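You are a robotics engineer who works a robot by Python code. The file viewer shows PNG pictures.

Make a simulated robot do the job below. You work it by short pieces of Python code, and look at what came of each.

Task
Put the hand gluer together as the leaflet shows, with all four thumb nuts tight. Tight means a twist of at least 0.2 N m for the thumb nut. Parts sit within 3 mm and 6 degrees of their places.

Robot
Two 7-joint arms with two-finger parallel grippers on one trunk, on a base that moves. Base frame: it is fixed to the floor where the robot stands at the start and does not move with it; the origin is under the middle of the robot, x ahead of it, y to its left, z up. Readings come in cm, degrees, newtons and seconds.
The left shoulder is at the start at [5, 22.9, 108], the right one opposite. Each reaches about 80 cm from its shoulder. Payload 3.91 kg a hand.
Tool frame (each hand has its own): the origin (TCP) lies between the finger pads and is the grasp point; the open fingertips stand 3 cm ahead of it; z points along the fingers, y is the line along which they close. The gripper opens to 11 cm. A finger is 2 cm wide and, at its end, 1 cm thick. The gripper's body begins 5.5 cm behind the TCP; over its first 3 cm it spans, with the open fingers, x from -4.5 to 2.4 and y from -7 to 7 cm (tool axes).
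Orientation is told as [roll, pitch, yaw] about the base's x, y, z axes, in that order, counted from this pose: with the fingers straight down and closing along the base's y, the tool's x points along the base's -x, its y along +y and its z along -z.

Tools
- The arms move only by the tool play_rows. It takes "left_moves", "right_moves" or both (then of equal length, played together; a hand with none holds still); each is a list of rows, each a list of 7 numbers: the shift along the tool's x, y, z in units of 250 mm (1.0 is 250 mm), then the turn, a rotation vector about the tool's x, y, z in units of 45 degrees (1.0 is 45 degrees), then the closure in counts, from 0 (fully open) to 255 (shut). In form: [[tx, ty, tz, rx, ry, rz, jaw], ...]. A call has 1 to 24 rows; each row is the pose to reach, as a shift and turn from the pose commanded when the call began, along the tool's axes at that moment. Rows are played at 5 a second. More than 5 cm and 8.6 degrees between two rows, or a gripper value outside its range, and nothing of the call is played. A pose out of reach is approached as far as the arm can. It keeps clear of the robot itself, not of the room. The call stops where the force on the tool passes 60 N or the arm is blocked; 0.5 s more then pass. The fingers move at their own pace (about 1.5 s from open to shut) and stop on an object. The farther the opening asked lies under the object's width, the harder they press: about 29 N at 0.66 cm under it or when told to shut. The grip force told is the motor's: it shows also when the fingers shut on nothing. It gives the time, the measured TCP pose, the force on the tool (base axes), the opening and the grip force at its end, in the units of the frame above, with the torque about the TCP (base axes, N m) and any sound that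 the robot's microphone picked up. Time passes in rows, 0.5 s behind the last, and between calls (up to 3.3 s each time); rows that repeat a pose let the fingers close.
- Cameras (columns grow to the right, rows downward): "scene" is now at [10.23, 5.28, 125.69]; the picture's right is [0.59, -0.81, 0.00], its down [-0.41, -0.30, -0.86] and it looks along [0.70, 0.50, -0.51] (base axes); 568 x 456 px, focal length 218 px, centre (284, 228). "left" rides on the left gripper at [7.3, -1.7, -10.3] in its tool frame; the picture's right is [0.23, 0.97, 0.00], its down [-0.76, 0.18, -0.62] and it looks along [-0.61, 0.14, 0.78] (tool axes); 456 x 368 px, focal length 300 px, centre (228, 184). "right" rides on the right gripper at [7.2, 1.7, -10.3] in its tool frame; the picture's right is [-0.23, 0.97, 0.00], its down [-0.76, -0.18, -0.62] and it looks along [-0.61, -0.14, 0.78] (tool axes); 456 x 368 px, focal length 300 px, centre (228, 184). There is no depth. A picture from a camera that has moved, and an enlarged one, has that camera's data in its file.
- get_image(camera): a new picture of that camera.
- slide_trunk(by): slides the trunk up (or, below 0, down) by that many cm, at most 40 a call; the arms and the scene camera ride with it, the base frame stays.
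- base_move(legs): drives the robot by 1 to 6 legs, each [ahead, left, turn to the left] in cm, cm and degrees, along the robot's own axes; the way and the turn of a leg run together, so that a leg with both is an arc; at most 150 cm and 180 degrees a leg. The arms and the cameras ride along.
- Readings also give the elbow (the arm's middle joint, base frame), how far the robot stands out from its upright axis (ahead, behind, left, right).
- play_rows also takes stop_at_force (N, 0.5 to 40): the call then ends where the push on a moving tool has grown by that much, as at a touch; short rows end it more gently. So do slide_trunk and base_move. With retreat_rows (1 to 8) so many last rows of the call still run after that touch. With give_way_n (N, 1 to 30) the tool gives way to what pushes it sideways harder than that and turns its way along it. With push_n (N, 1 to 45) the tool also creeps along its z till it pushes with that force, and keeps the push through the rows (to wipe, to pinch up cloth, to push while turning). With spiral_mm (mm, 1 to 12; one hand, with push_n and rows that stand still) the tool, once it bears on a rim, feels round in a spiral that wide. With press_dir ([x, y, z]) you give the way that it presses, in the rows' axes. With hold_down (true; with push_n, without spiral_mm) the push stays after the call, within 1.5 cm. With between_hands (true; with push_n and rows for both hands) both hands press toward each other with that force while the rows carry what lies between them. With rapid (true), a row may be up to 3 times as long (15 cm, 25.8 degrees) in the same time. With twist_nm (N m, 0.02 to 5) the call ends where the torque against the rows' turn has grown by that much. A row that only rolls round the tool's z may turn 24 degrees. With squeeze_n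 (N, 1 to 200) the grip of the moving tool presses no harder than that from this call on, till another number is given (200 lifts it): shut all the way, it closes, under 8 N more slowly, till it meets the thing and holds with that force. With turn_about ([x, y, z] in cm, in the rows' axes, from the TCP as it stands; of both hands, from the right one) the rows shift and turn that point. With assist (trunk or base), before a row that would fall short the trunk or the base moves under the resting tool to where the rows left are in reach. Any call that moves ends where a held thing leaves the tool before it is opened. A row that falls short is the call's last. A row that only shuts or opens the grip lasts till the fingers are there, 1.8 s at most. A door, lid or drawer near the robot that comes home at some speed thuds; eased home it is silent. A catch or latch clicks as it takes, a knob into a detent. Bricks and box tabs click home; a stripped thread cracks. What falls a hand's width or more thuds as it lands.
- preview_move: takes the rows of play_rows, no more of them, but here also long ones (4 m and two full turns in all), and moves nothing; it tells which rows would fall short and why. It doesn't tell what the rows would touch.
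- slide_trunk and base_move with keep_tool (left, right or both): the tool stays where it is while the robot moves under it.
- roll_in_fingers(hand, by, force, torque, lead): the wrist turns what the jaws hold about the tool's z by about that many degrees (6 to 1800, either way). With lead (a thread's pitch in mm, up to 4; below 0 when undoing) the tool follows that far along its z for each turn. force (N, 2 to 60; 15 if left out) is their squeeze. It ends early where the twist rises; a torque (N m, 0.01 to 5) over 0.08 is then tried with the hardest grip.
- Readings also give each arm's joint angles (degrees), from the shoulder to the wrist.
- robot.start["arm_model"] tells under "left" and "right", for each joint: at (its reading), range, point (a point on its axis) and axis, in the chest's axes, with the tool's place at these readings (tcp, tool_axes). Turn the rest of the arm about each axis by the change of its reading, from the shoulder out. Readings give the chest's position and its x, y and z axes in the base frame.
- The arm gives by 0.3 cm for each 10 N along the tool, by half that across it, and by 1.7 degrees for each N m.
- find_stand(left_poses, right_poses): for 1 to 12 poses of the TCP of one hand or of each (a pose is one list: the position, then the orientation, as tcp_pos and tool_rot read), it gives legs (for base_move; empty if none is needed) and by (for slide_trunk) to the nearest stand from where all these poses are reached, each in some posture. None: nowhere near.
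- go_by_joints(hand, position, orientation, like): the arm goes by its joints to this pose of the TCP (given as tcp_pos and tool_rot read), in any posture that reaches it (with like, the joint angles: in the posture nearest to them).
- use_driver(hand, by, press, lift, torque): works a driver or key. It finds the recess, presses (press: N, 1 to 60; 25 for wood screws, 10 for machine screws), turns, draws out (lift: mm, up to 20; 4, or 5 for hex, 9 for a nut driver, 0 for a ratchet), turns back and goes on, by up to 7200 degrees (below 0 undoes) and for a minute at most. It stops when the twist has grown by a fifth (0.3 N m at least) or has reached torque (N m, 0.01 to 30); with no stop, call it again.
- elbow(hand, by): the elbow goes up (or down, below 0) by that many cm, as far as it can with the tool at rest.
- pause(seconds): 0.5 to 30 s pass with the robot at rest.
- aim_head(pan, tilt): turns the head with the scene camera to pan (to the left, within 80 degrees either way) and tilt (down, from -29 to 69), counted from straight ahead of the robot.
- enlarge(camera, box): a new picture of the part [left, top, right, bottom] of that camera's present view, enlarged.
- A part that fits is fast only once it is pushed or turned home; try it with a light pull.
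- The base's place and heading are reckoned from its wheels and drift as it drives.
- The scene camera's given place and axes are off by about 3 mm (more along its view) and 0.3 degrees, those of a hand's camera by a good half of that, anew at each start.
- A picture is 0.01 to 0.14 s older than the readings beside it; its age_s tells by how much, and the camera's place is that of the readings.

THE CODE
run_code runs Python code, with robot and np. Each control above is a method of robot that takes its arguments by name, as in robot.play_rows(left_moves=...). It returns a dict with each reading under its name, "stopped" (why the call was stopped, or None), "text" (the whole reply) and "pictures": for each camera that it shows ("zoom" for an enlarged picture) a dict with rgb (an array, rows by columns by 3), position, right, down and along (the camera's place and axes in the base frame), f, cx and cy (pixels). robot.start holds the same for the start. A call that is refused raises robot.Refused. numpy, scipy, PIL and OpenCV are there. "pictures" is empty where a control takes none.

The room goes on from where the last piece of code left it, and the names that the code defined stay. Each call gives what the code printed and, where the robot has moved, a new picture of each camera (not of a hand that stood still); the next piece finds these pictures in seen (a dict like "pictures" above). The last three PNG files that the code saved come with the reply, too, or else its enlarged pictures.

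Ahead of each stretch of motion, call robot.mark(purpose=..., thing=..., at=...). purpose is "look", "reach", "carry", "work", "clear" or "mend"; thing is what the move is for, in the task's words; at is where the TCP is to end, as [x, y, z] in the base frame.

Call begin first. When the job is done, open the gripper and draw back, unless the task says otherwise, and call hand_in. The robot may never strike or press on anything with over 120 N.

Request:
begin()

```text
The code runs in /workdir/runs/start0.
time: 0.0
left_tcp_pos: [31.17, 35.85, 115.81]
left_tool_rot: [0.0, -0.1, 0.1]
left_force: [-0.8, -0.3, -0.7]
left_moment: [-0.01, 0.01, 0.01]
left_width: 11.0
left_grip_force: 0.1
left_joint angles: [-4.6, 116.3, 40.0, 106.5, 127.7, -111.5, 34.6]
left_elbow: [7.8, 50.25, 122.35]
right_tcp_pos: [41.48, 3.57, 116.4]
right_tool_rot: [0.0, 0.0, 0.0]
right_force: [-0.3, -0.3, 0.6]
right_moment: [0.04, 0.0, 0.01]
right_width: 10.98
right_grip_force: 0.1
right_joint angles: [115.9, 1.7, -72.5, 68.1, -70.6, 115.2, -105.1]
right_elbow: [32.63, -21.73, 122.13]
trunk travel left (down, up): [-30.0, 20.3]
robot x, y, heading: [0.19, 0.01, 0.2]
stands out: [46.0, 29.5, 57.3, 29.5]
chest position: [0.04, -0.01, 107.97]
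chest axes: [[1.0, 0.0, 0.0], [0.0, 1.0, 0.0], [0.0, 0.0, 1.0]]
head pan, tilt: [35.9, 30.7]
at 0 s; pictures: scene, right, left
```

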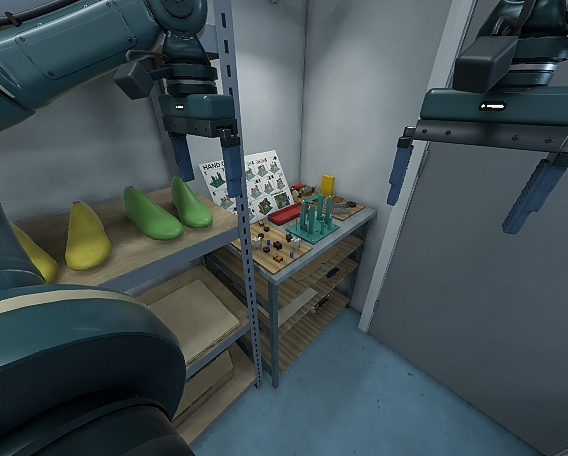

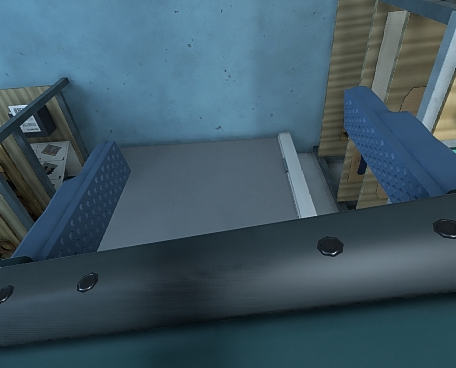

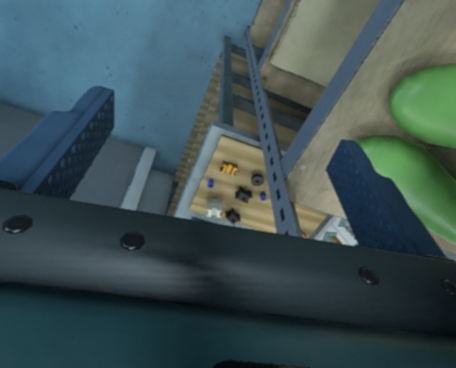

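```python
import numpy as np, json
from PIL import Image
print(robot.start.keys())
print(robot.start['arm_model'])
p=robot.start['pictures']['scene']
print({k:v for k,v in p.items() if k!='rgb'})
r=robot.enlarge(camera='scene',box=[190,140,390,290])
print({k:(v if k!='rgb' else v.shape) for k,v in r['pictures']['zoom'].items()})
r=robot.enlarge(camera='scene',box=[195,145,295,225])
```

```text
dict_keys(['stopped', 'text', 'time', 'left_tcp_pos', 'left_tool_rot', 'left_force', 'left_moment', 'left_width', 'left_grip_force', 'left_joint angles', 'left_elbow', 'right_tcp_pos', 'right_tool_rot', 'right_force', 'right_moment', 'right_width', 'right_grip_force', 'right_joint angles', 'right_elbow', 'trunk travel left (down, up)', 'robot x, y, heading', 'stands out', 'chest position', 'chest axes', 'head pan, tilt', 'pictures', 'arm_model'])
{'left': {'at': [-4.65, 116.27, 40.04, 106.52, 127.68, -111.48, 34.64], 'range': [[-66.0, 170.0], [-23.0, 147.0], [-147.0, 147.0], [2.0, 144.0], [-164.0, 164.0], [-115.0, 115.0], [-172.0, 172.0]], 'point': [[5.0, 16.46, 0.0], [5.0, 22.9, 0.0], [5.33, 31.24, 4.1], [7.73, 50.13, 14.7], [15.62, 46.62, 19.35], [31.25, 35.85, 26.83], [31.25, 35.85, 21.33]], 'axis': [[0.0, -1.0, 0.0], [0.9967, 0.0, -0.081], [-0.0359, -0.8967, -0.4411], [0.5856, 0.3388, -0.7364], [-0.7662, 0.528, -0.3664], [-0.5674, -0.8234, 0.0], [-0.0002, 0.0001, 1.0]], 'slides': [False, False, False, False, False, False, False], 'tcp': [31.25, 35.85, 7.83], 'tool_axes': [[-1.0, -0.0012, -0.0002], [-0.0012, 1.0, -0.0001], [0.0002, -0.0001, -1.0]]}, 'right': {'at': [115.91, 1.67, -72.48, 68.13, -70.64, 115.16, -105.12], 'range': [[-66.0, 170.0], [-23.0, 147.0], [-147.0, 147.0], [2.0, 144.0], [-164.0, 164.0], [-115.0, 115.0], [-172.0, 172.0]], 'point': [[5.0, -16.46, 0.0], [5.0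, -22.9, 0.0], [13.36, -23.17, 4.06], [32.66, -21.9, 14.11], [36.67, -14.28, 18.79], [41.49, 3.55, 27.47], [41.49, 3.55, 21.97]], 'axis': [[0.0, -1.0, 0.0], [0.437, 0.0, -0.8995], [0.8991, -0.0292, 0.4368], [-0.4246, -0.301, 0.8539], [0.2361, 0.8737, 0.4254], [-0.9654, 0.2609, 0.0001], [0.0, 0.0002, -1.0]], 'slides': [False, False, False, False, False, False, False], 'tcp': [41.49, 3.55, 8.47], 'tool_axes': [[-1.0, 0.0, 0.0], [0.0, 1.0, 0.0002], [0.0, 0.0002, -1.0]]}}
{'position': array([ 10.23,   5.28, 125.69]), 'right': array([ 0.5865, -0.81  ,  0.    ]), 'down': array([-0.4132, -0.2992, -0.8601]), 'along': array([ 0.6966,  0.5044, -0.5101]), 'f': 218.3, 'cx': 284.0, 'cy': 228.0, 'age_s': 0.029}
{'position': array([ 10.23,   5.28, 125.69]), 'right': array([ 0.5865, -0.81  ,  0.    ]), 'down': array([-0.4132, -0.2992, -0.8601]), 'along': array([ 0.6966,  0.5044, -0.5101]), 'f': 619.9, 'cx': 267.0, 'cy': 264.9, 'age_s': 0.029, 'rgb': (456, 568, 3)}
at 0 s; pictures: 002_zoom.png, 003_zoom.png
```

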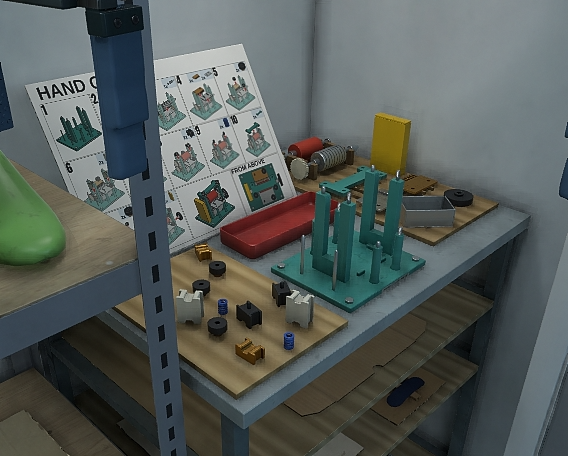

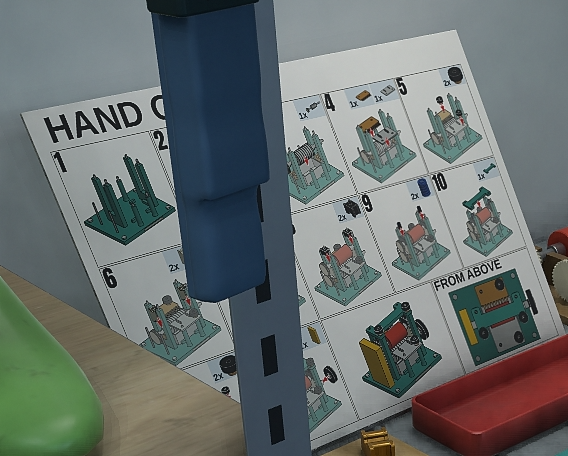

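```python
def ray(p,u,v):
    d=np.array(p['along'])+np.array(p['right'])*(u-p['cx'])/p['f']+np.array(p['down'])*(v-p['cy'])/p['f']
    return d/np.linalg.norm(d)
def hit(p,u,v,z):
    d=ray(p,u,v); o=np.array(p['position']); return o+d*(z-o[2])/d[2]
def proj(p,X):
    X=np.array(X,float)-np.array(p['position']); z=X@np.array(p['along'])
    return np.array([p['cx']+p['f']*(X@np.array(p['right']))/z, p['cy']+p['f']*(X@np.array(p['down']))/z])
p=robot.start['pictures']['scene']
for n,(u,v) in dict(leg=(275.5,387),leg2=(348,307),rack=(259,387),door=(362,331),doorR=(540,456)).items():
    print(n,hit(p,u,v,0))
for z in (70,75,80,85):
    print(z,[hit(p,u,v,z).round(1) for u,v in [(276,281),(377,211),(312,234)]])
r=robot.enlarge(camera='scene',box=[230,200,400,400])
r=robot.enlarge(camera='scene',box=[280,165,380,245])
r=robot.enlarge(camera='scene',box=[230,210,320,282])
```

```text
leg [51.45804775 40.44873969  0.        ]
leg2 [120.25858449  29.55800328   0.        ]
rack [46.55566585 47.2192927   0.        ]
door [1.07826894e+02 1.54089434e+01 1.42108547e-14]
doorR [ 95.26218477 -62.36365316   0.        ]
70 [array([54.8, 41. , 70. ]), array([133.2,  28.2,  70. ]), array([89.6, 46.2, 70. ])]
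75 [array([50.8, 37.8, 75. ]), array([122.2,  26.2,  75. ]), array([82.5, 42.5, 75. ])]
80 [array([46.8, 34.6, 80. ]), array([111.1,  24.1,  80. ]), array([75.3, 38.9, 80. ])]
85 [array([42.8, 31.4, 85. ]), array([100.1,  22. ,  85. ]), array([68.2, 35.2, 85. ])]
at 0 s; pictures: 004_zoom.png, 005_zoom.png, 006_zoom.png
```

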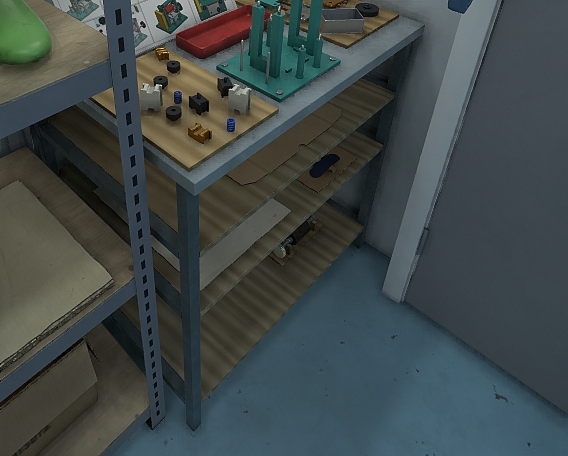

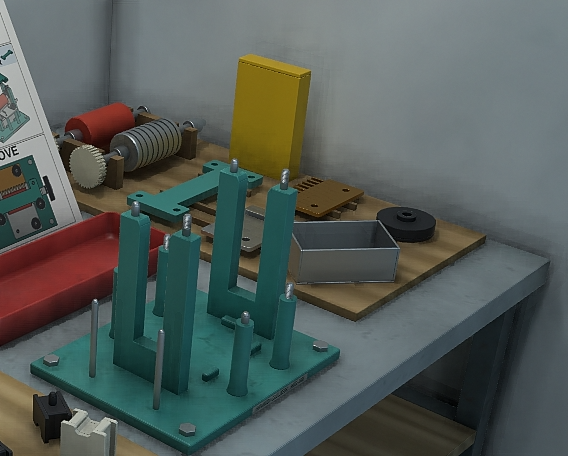

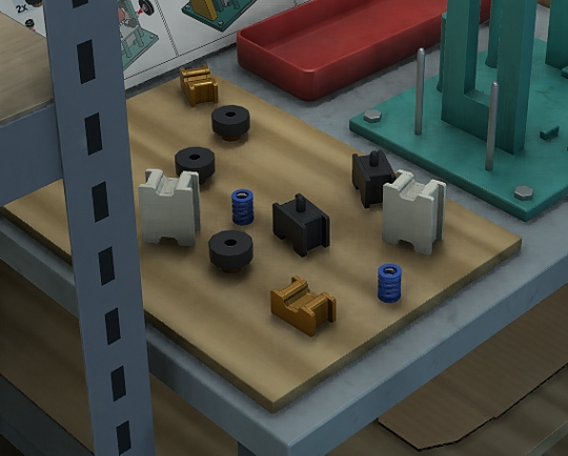

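```python
robot.mark(purpose='look',thing='room round the bench',at=[41.48,3.57,116.4])
r=robot.aim_head(pan=-35,tilt=35)
print(r['text'])
```

```text
time: 1.8
left_tcp_pos: [31.17, 35.85, 115.81]
left_tool_rot: [0.0, -0.1, 0.1]
left_force: [-0.1, 0.4, -0.4]
left_moment: [0.03, -0.01, -0.02]
left_width: 11.0
left_grip_force: 0.1
left_joint angles: [-4.6, 116.3, 40.0, 106.5, 127.7, -111.5, 34.6]
left_elbow: [7.8, 50.25, 122.35]
right_tcp_pos: [41.48, 3.57, 116.4]
right_tool_rot: [0.0, 0.0, 0.0]
right_force: [0.0, 0.4, 0.4]
right_moment: [-0.01, 0.0, -0.04]
right_width: 10.98
right_grip_force: 0.0
right_joint angles: [115.9, 1.7, -72.5, 68.1, -70.6, 115.2, -105.1]
right_elbow: [32.63, -21.73, 122.13]
trunk travel left (down, up): [-30.0, 20.3]
robot x, y, heading: [0.19, 0.01, 0.2]
stands out: [46.0, 29.5, 57.3, 29.5]
chest position: [0.04, -0.01, 107.97]
chest axes: [[1.0, 0.0, 0.0], [0.0, 1.0, 0.0], [0.0, 0.0, 1.0]]
head pan, tilt: [-34.9, 35.0]
at 2 s; pictures: scene
```

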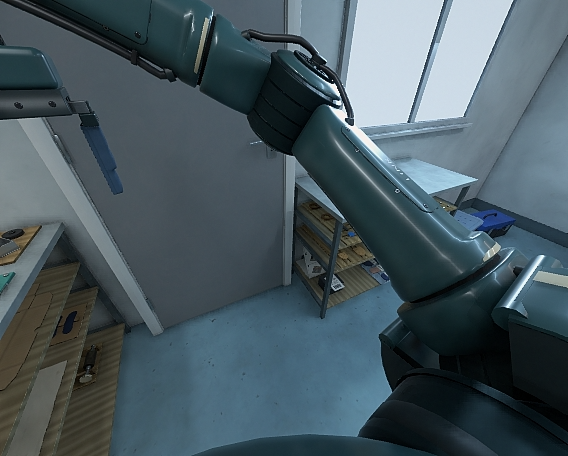

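```python
p2=seen['scene']
th=np.radians(-9.2)
def st(X): return np.array([X[0]*np.cos(th)+X[1]*np.sin(th), -X[0]*np.sin(th)+X[1]*np.cos(th)]+list(X[2:]))
for n,(u,v) in dict(frame=(155,335),frame2=(163,331),door=(163,327),doorR=(283,285),frameR=(290,286),leg=(322,319),benchleg=(128,333)).items():
    print(n,hit(p2,u,v,0).round(1),st(hit(p2,u,v,0)).round(1))
print({k:v for k,v in p2.items() if k!='rgb'})
r=robot.enlarge(camera='scene',box=[0,200,250,400])
r=robot.enlarge(camera='scene',box=[200,100,400,330])
```

```text
frame [110.1  17.5   0. ] [105.9  34.9   0. ]
frame2 [110.1  13.2   0. ] [106.6  30.6   0. ]
door [112.8  12.7   0. ] [109.3  30.6   0. ]
doorR [ 97.7 -65.3   0. ] [106.9 -48.9   0. ]
frameR [ 94.1 -69.    0. ] [103.9 -53.1   0. ]
leg [ 61.5 -70.    0. ] [ 71.9 -59.2   0. ]
benchleg [120.6  30.4   0. ] [114.2  49.3   0. ]
{'position': array([ 10.15,  -5.05, 125.02]), 'right': array([-0.5727, -0.8197,  0.    ]), 'down': array([-0.47  ,  0.3284, -0.8193]), 'along': array([ 0.6716, -0.4692, -0.5733]), 'f': 218.3, 'cx': 284.0, 'cy': 228.0, 'age_s': 0.024}
at 2 s; pictures: 009_zoom.png, 010_zoom.png
```

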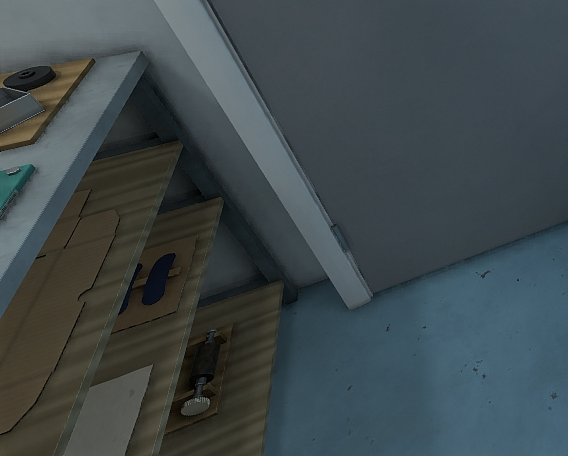

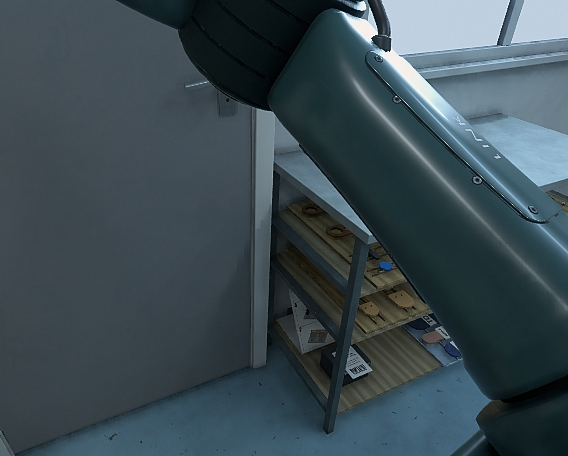

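```python
from scipy.spatial.transform import Rotation as Rot
from scipy.optimize import least_squares
AM=robot.start['arm_model']
def fk(hand,q,allpts=False):
    m=AM[hand]; R=np.eye(3); t=np.zeros(3); pts=[]
    for i in range(7):
        a=np.array(m['axis'][i]); a=a/np.linalg.norm(a); P=np.array(m['point'][i])
        pts.append(R@P+t)
        Ri=Rot.from_rotvec(a*np.radians(q[i]-m['at'][i])).as_matrix()
        t=t+R@(P-Ri@P); R=R@Ri
    tcp=R@np.array(m['tcp'])+t; A=R@np.array(m['tool_axes']).T
    return (tcp,A,np.array(pts)) if allpts else (tcp,A)
for h in ('left','right'):
    print(fk(h,[0,0,0,0,0,0,0],True))
p=robot.start['pictures']['scene']
for n,(u,v,z) in dict(redroller=(298,190,80),gear=(295,194,80),yellow=(327,196,76),wheel=(351,205,77),trough=(340,212,76),baseFL=(314,243,76),baseFR=(339,226,76),baseBL=(285,230,76),lb_fl=(273,274,76),lb_fr=(312,248,76),brass=(261,224,77),leafR=(295,204,75),leafL=(250,226,75),corner=(276,281,75),corner2=(377,211,75)).items():
    print(n,st(hit(p,u,v,z)).round(1))
```

```text
(array([  5.00875716,  22.89182274, -80.0042388 ]), array([[-1.00000074e+00, -2.15134256e-06,  9.77835499e-05],
       [-2.12844238e-06,  1.00000072e+00,  2.93833497e-05],
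       [-9.79036824e-05,  2.96231600e-05, -1.00000002e+00]]), array([[  5.        ,  16.46      ,   0.        ],
       [  5.        ,  22.9       ,   0.        ],
       [  4.99744174,  22.89713511,  -9.29916584],
       [  7.00196518,  22.8969238 , -31.00017931],
       [  5.00336327,  22.88967428, -40.6022748 ],
       [  5.0108155 ,  22.89008252, -61.00423903],
       [  5.01013546,  22.89007284, -66.50423899]]))
(array([  5.00382549, -22.90594416, -80.00546212]), array([[-9.99999999e-01, -2.18507130e-05,  2.89688562e-05],
       [-2.18493058e-05,  1.00000002e+00,  4.85606007e-05],
       [-2.89699167e-05,  4.85599677e-05, -1.00000002e+00]]), array([[  5.        , -16.46      ,   0.        ],
       [  5.        , -22.9       ,   0.        ],
       [  4.99891969, -22.89903968,  -9.29763937],
       [  6.99809886, -22.90477072, -31.0026768 ],
       [  5.00167991, -22.9049819 , -40.59753018],
       [  5.00221311, -22.90445376, -61.00546245],
       [  5.00343435, -22.90389973, -66.50546228]]))
redroller [99.9 86.3 80. ]
gear [94.1 83.4 80. ]
yellow [112.7  74.6  76. ]
wheel [109.4  56.8  77. ]
trough [99.9 57.4 76. ]
baseFL [68.6 49.4 76. ]
baseFR [87.3 49.9 76. ]
baseBL [67.5 64.7 76. ]
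lb_fl [44.9 47.7 76. ]
lb_fr [65.4 47.8 76. ]
brass [62.3 74.8 77. ]
leafR [92.5 81.7 75. ]
leafL [59.7 79.8 75. ]
corner [44.1 45.4 75. ]
corner2 [116.4  45.4  75. ]
at 2 s; pictures: none, as the robot has not moved
```

```python
def R2(a): a=np.radians(a); return np.array([[np.cos(a),-np.sin(a)],[np.sin(a),np.cos(a)]])
def Vm(a):
    a=np.radians(a)
    if abs(a)<1e-6: return np.eye(2)
    return np.array([[np.sin(a),-(1-np.cos(a))],[1-np.cos(a),np.sin(a)]])/a
def leg_to(p0,p1):
    d=R2(-p0[2])@(np.array(p1[:2])-np.array(p0[:2])); a=p1[2]-p0[2]
    return list(np.linalg.solve(Vm(a),d))+[a]
def along(p0,leg,f):
    d=R2(p0[2])@Vm(leg[2]*f)@(np.array(leg[:2])*f); return [p0[0]+d[0],p0[1]+d[1],p0[2]+leg[2]*f]
body=[((7.8,50.25),7.5),((31.2,35.85),5),((31.2,42),3),((31.2,29),3),((24,34),4),((20,43),6),((41.5,3.6),8),((32.6,-21.7),7.5),((0,0),30)]
def clear(P):
    out=[]
    for (b,r) in body:
        w=np.array(P[:2])+R2(P[2])@np.array(b)
        dpost=np.linalg.norm(w-np.array([38,55]))-r-2.5
        ddoor=104-w[0]-r
        out.append((dpost,ddoor))
    return np.min(out,0)
P0=[0.19,0.04,9.4]
for P1 in ([40,-10,40],[45,-12,45],[50,-12,55],[55,-10,60]):
    P2=[70,12,90]
    l1=leg_to(P0,P1); l2=leg_to(P1,P2)
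    print(P1,np.round(l1,1),np.round(l2,1),np.min([clear(along(P0,l1,f)) for f in np.linspace(0,1,30)],0),np.min([clear(along(P1,l2,f)) for f in np.linspace(0,1,30)],0))
```

```text
[40, -10, 40] [ 32.4 -26.1  30.6] [ 33.7 -18.5  50. ] [ 7.31814432 17.57846002] [4.90557152 3.72707889]
[45, -12, 45] [ 34.9 -31.7  35.6] [ 32.6 -14.3  45. ] [ 9.45345508 13.10410178] [4.91219159 3.17651792]
[50, -12, 55] [ 36.7 -37.7  45.6] [ 29.4 -12.   35. ] [10.74588668 10.02580881] [4.91219159 3.62188749]
[55, -10, 60] [ 40.7 -40.8  50.6] [25.4 -8.9 30. ] [10.74588668  6.40724874] [4.91219159 3.08685913]
at 2 s; pictures: none, as the robot has not moved
```

```python
def un(s,t,*z): return [s*np.cos(th)-t*np.sin(th), s*np.sin(th)+t*np.cos(th)]+list(z)
P1=[45,-12,50]
l1=leg_to(P0,P1); print(l1)
robot.mark(purpose='reach',thing='hand gluer on the bench',at=un(64.5,53,116))
r=robot.base_move(legs=[[float(x) for x in l1]])
print(r['text'])
def pose_st(r):
    x,y,h=r['robot x, y, heading']; return list(st([x,y]))+[h-np.degrees(th)]
print(pose_st(r))
```

```text
[np.float64(33.65782587315346), np.float64(-33.353264396213646), 40.6]
time: 5.5
left_tcp_pos: [43.23, 27.8, 115.85]
left_tool_rot: [0.0, 0.0, 40.5]
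left_force: [0.5, -0.4, 1.0]
left_moment: [-0.01, -0.02, 0.02]
left_width: 11.0
left_grip_force: 0.0
left_joint angles: [-4.6, 116.3, 40.0, 106.5, 127.7, -111.5, 34.6]
left_elbow: [15.93, 23.4, 122.51]
right_tcp_pos: [71.94, 9.76, 116.54]
right_tool_rot: [0.0, -0.1, 40.2]
right_force: [0.1, -0.7, 0.2]
right_moment: [0.02, -0.01, -0.03]
right_width: 10.98
right_grip_force: 0.2
right_joint angles: [115.9, 1.7, -72.5, 68.1, -70.6, 115.2, -105.1]
right_elbow: [81.53, -15.33, 122.09]
trunk travel left (down, up): [-30.0, 20.3]
robot x, y, heading: [42.2, -19.76, 40.5]
stands out: [46.0, 29.5, 57.3, 29.5]
chest position: [42.67, -19.68, 108.09]
chest axes: [[0.7624, 0.6471, 0.0003], [-0.6471, 0.7624, 0.0], [-0.0002, -0.0002, 1.0]]
head pan, tilt: [-34.9, 35.0]
[np.float64(44.81640265487075), np.float64(-12.758826477246814), np.float64(49.7)]
at 5 s; pictures: scene, right, left
```

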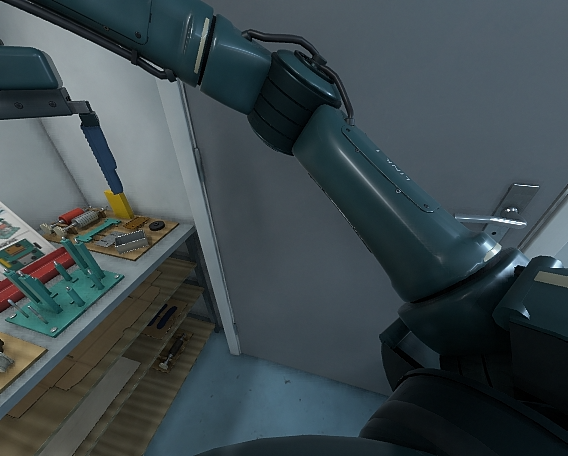

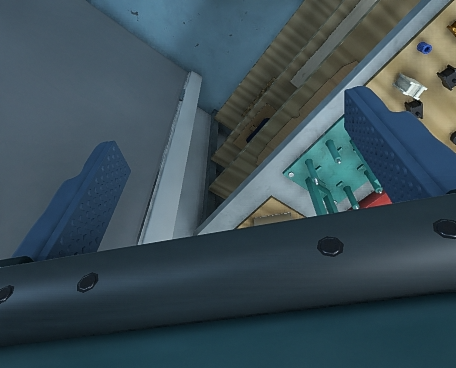

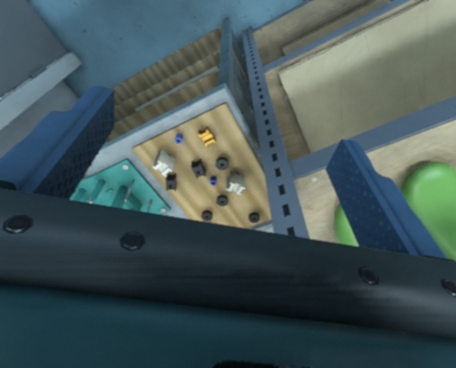

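```python
p3=seen['scene']
for n,(u,v,z) in dict(frame=(232,354,0),frame2=(240,355,0),door=(243,352,0),door2=(385,394,0),leg=(218,332,0),corner=(195,225,75),edge=(0,416,75)).items():
    print(n,st(hit(p3,u,v,z)).round(1))
def tri(obs):
    A=np.zeros((3,3)); b=np.zeros(3)
    for p,u,v in obs:
        d=ray(p,u,v); M=np.eye(3)-np.outer(d,d); A+=M; b+=M@np.array(p['position'])
    X=np.linalg.solve(A,b)
    return X,[np.round(proj(p,X)-[u,v],1) for p,u,v in obs]
X,e=tri([(p,377,210),(p3,195,225),(p2,62.5,222.5)]); print(st(X),e)
```

```text
frame [104.9  34.1   0. ]
frame2 [105.5  29.6   0. ]
door [107.4  28.7   0. ]
door2 [106.5 -44.9   0. ]
leg [114.3  47.7   0. ]
corner [117.7  45.5  75. ]
edge [55.1 44.3 75. ]
[118.24974172  46.16774961  74.82443235] [array([ 0. , -0.3]), array([-0.6, -0.6]), array([1.2, 0.6])]
at 5 s; pictures: none, as the robot has not moved
```

```python
Pn=pose_st(r)
l2=leg_to(Pn,[70,12,90.5]); print(l2)
r=robot.base_move(legs=[[float(x) for x in l2]])
print(r['text']); print(pose_st(r))
robot.mark(purpose='look',thing='leaflet',at=r['right_tcp_pos'])
r=robot.aim_head(pan=-5,tilt=42)
```

```text
[np.float64(32.53548640751025), np.float64(-15.57952759410476), np.float64(40.8)]
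time: 7.9
left_tcp_pos: [41.04, 37.68, 115.91]
left_tool_rot: [0.0, 0.0, 80.5]
left_force: [0.1, 0.0, -0.6]
left_moment: [0.0, 0.03, -0.01]
left_width: 11.0
left_grip_force: 0.1
left_joint angles: [-4.6, 116.3, 40.0, 106.5, 127.7, -111.5, 34.6]
left_elbow: [23.04, 16.9, 122.55]
right_tcp_pos: [74.5, 42.4, 116.51]
right_tool_rot: [0.0, -0.1, 80.3]
right_force: [0.1, -0.4, -0.3]
right_moment: [0.01, -0.03, 0.02]
right_width: 10.98
right_grip_force: 0.1
right_joint angles: [115.9, 1.7, -72.5, 68.1, -70.6, 115.2, -105.1]
right_elbow: [98.19, 29.7, 122.33]
trunk travel left (down, up): [-30.0, 20.3]
robot x, y, heading: [71.01, 1.18, 80.2]
stands out: [46.0, 29.5, 57.3, 29.5]
chest position: [71.08, 0.87, 108.03]
chest axes: [[0.1681, 0.9858, 0.0003], [-0.9858, 0.1681, -0.0002], [-0.0002, -0.0002, 1.0]]
head pan, tilt: [-34.9, 35.0]
[np.float64(69.90788638135652), np.float64(12.517983930783318), np.float64(89.4)]
at 9 s; pictures: scene, right, left
```

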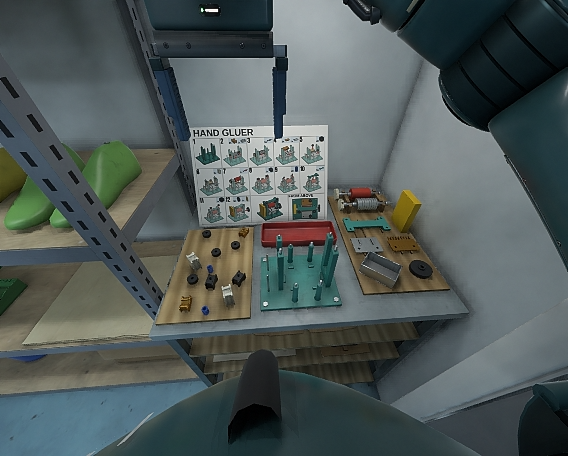

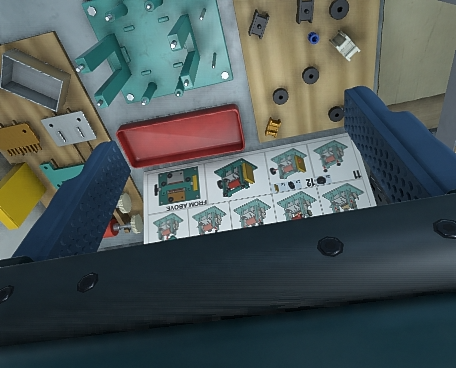

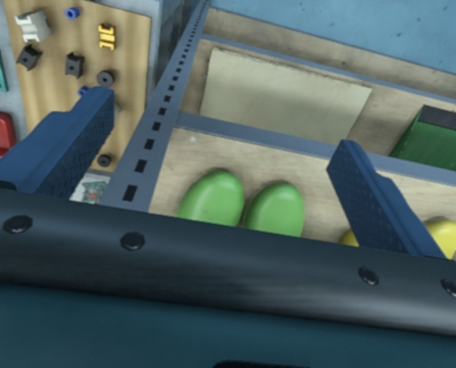

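```python
S0=seen['scene']; R0=seen['right']; L0=seen['left']
def zoom(cam,box,name=None,scale=1):
    z=robot.enlarge(camera=cam,box=[int(b) for b in box])['pictures']['zoom']
    if name:
        im=Image.fromarray(np.asarray(z['rgb']).astype(np.uint8))
        if scale!=1: im=im.resize((int(im.width*scale),int(im.height*scale)),Image.LANCZOS)
        im.save(name)
    return z
z1=zoom('scene',[188,118,334,232],'a.png',2)
z2=zoom('scene',[190,134,278,200],'b.png',2)
z3=zoom('scene',[246,134,334,200],'c.png',2)
```

```text
at 9 s; pictures: a.png, b.png, c.png
```

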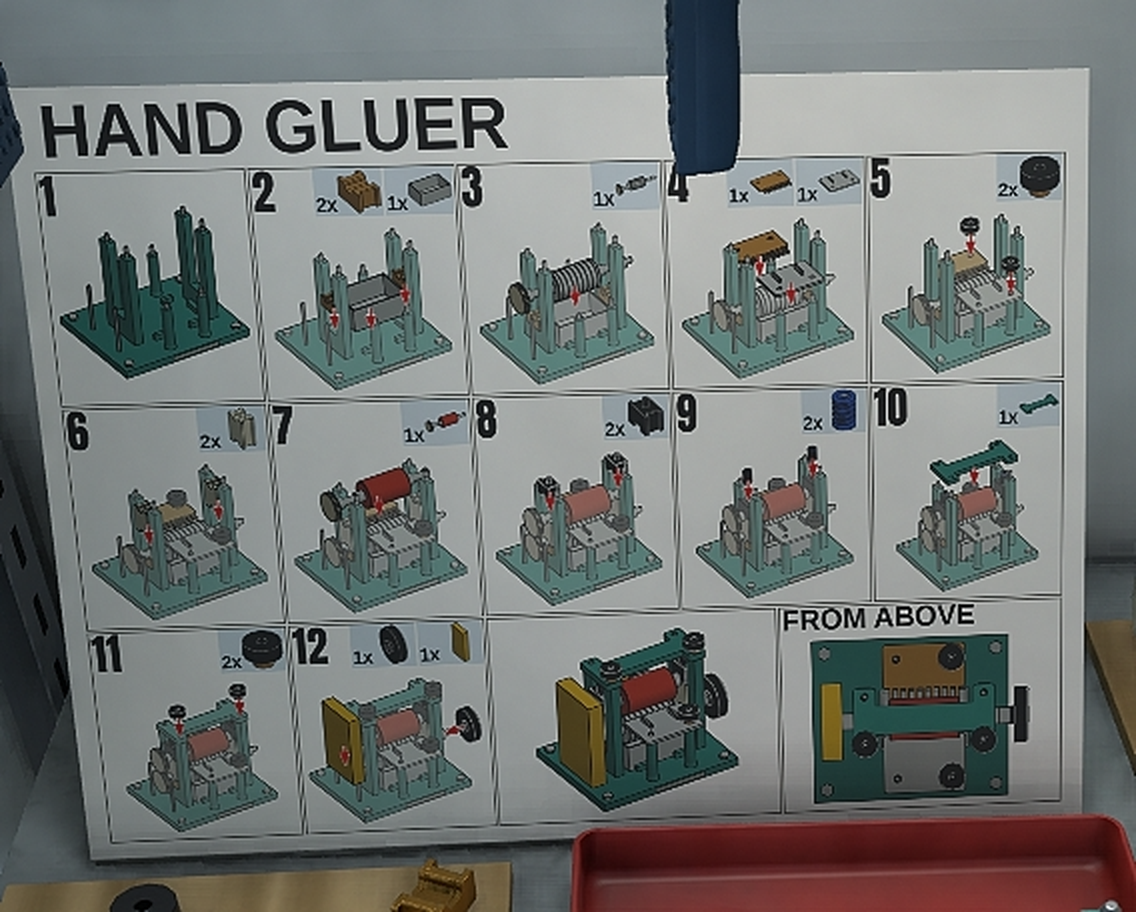

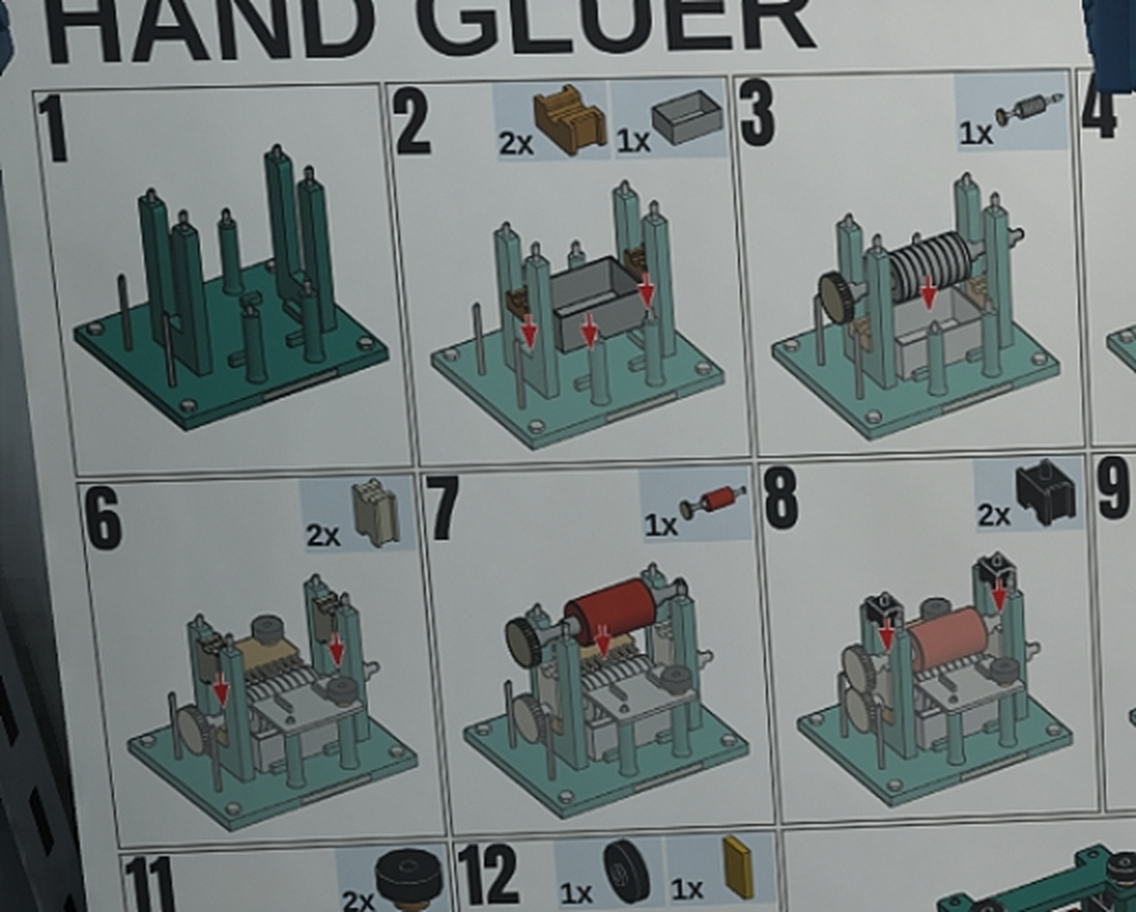

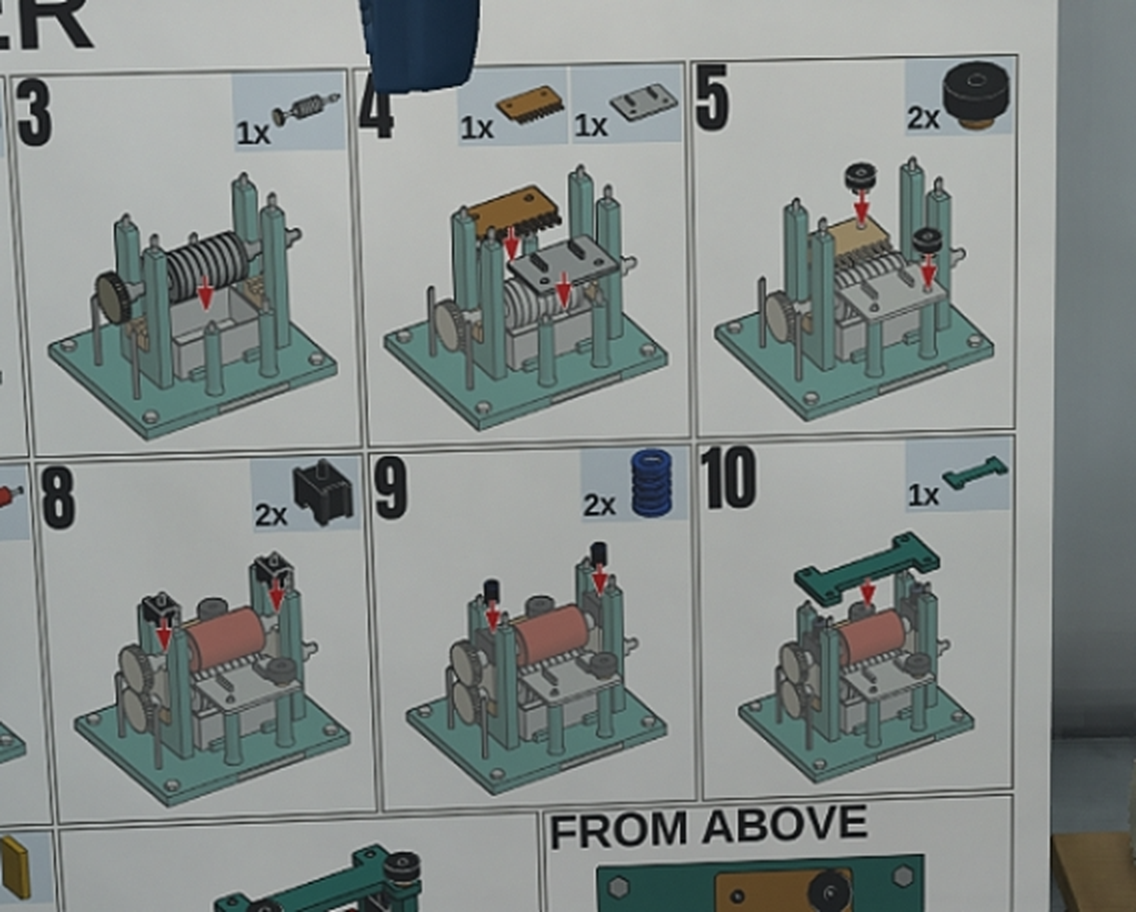

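```python
z4=zoom('scene',[254,186,326,230],'a.png',2)
z5=zoom('scene',[192,186,262,232],'b.png',2)
zb=zoom('scene',[250,226,354,314],'c.png',2)
```

```text
at 9 s; pictures: a.png, b.png, c.png
```

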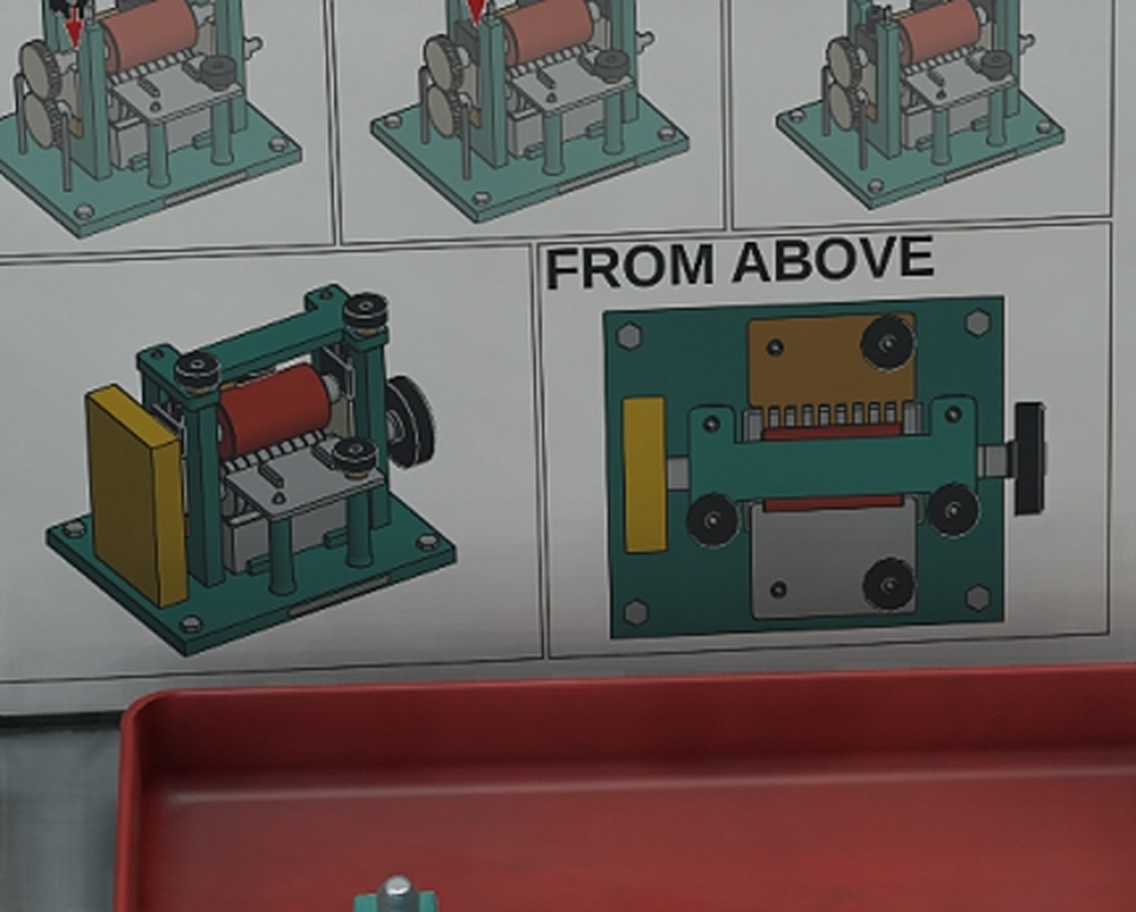

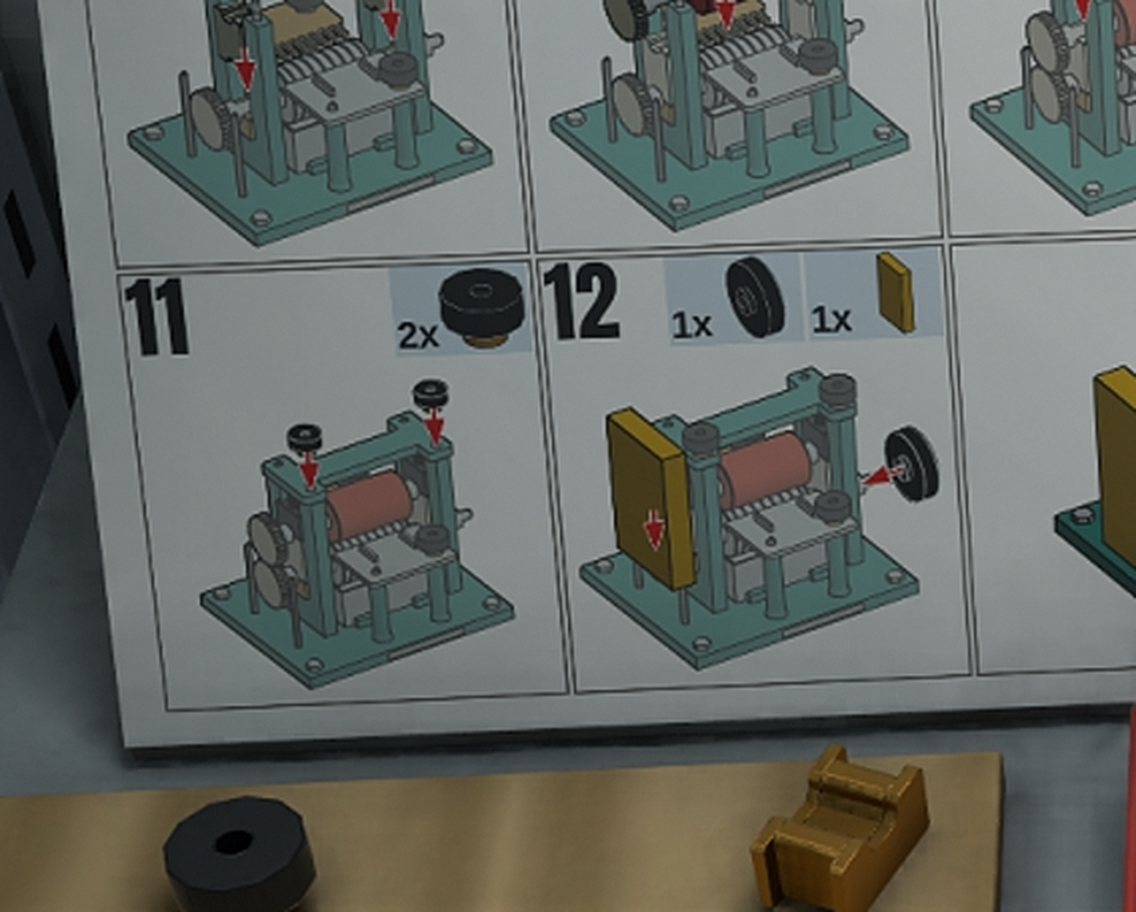

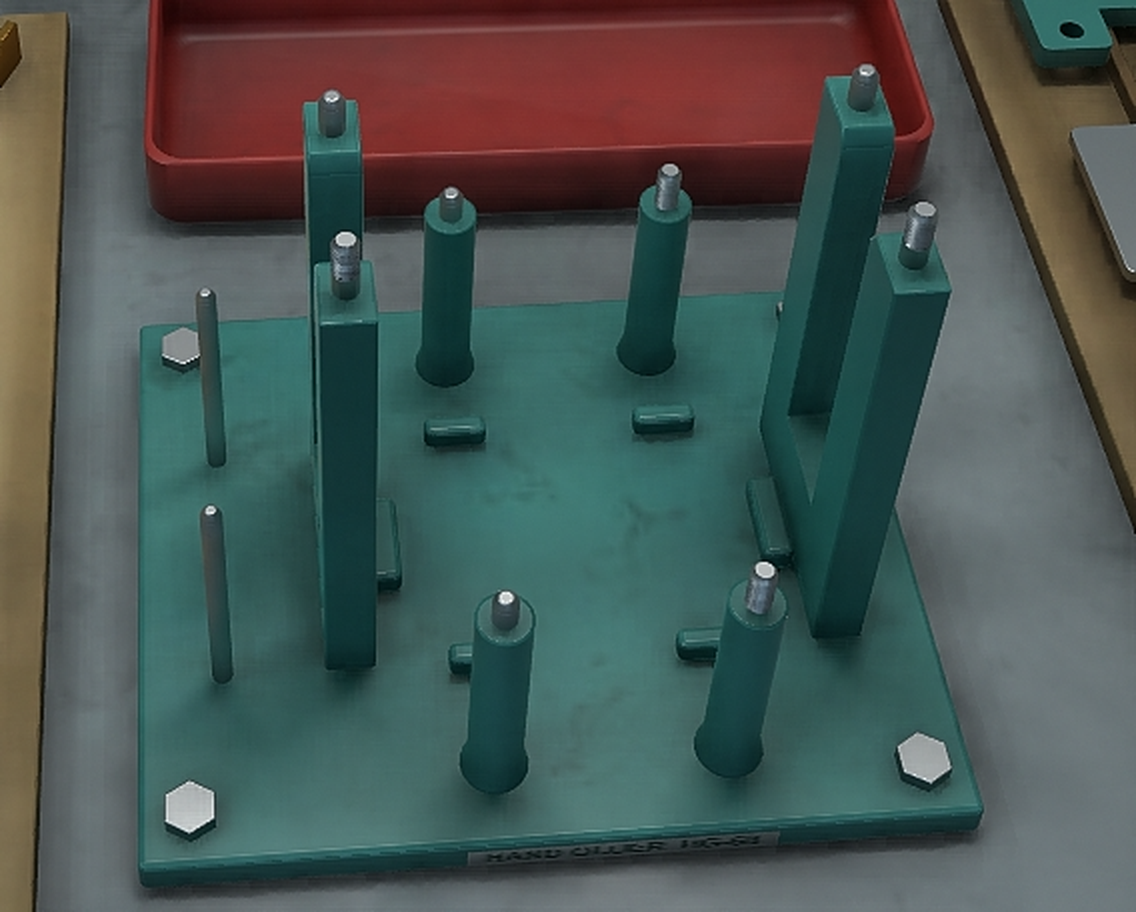

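```python
zl=zoom('scene',[150,222,274,326],'a.png',2)
zr1=zoom('scene',[328,180,428,260],'b.png',2)
zr2=zoom('scene',[346,222,452,302],'c.png',2)
```

```text
at 9 s; pictures: a.png, b.png, c.png
```

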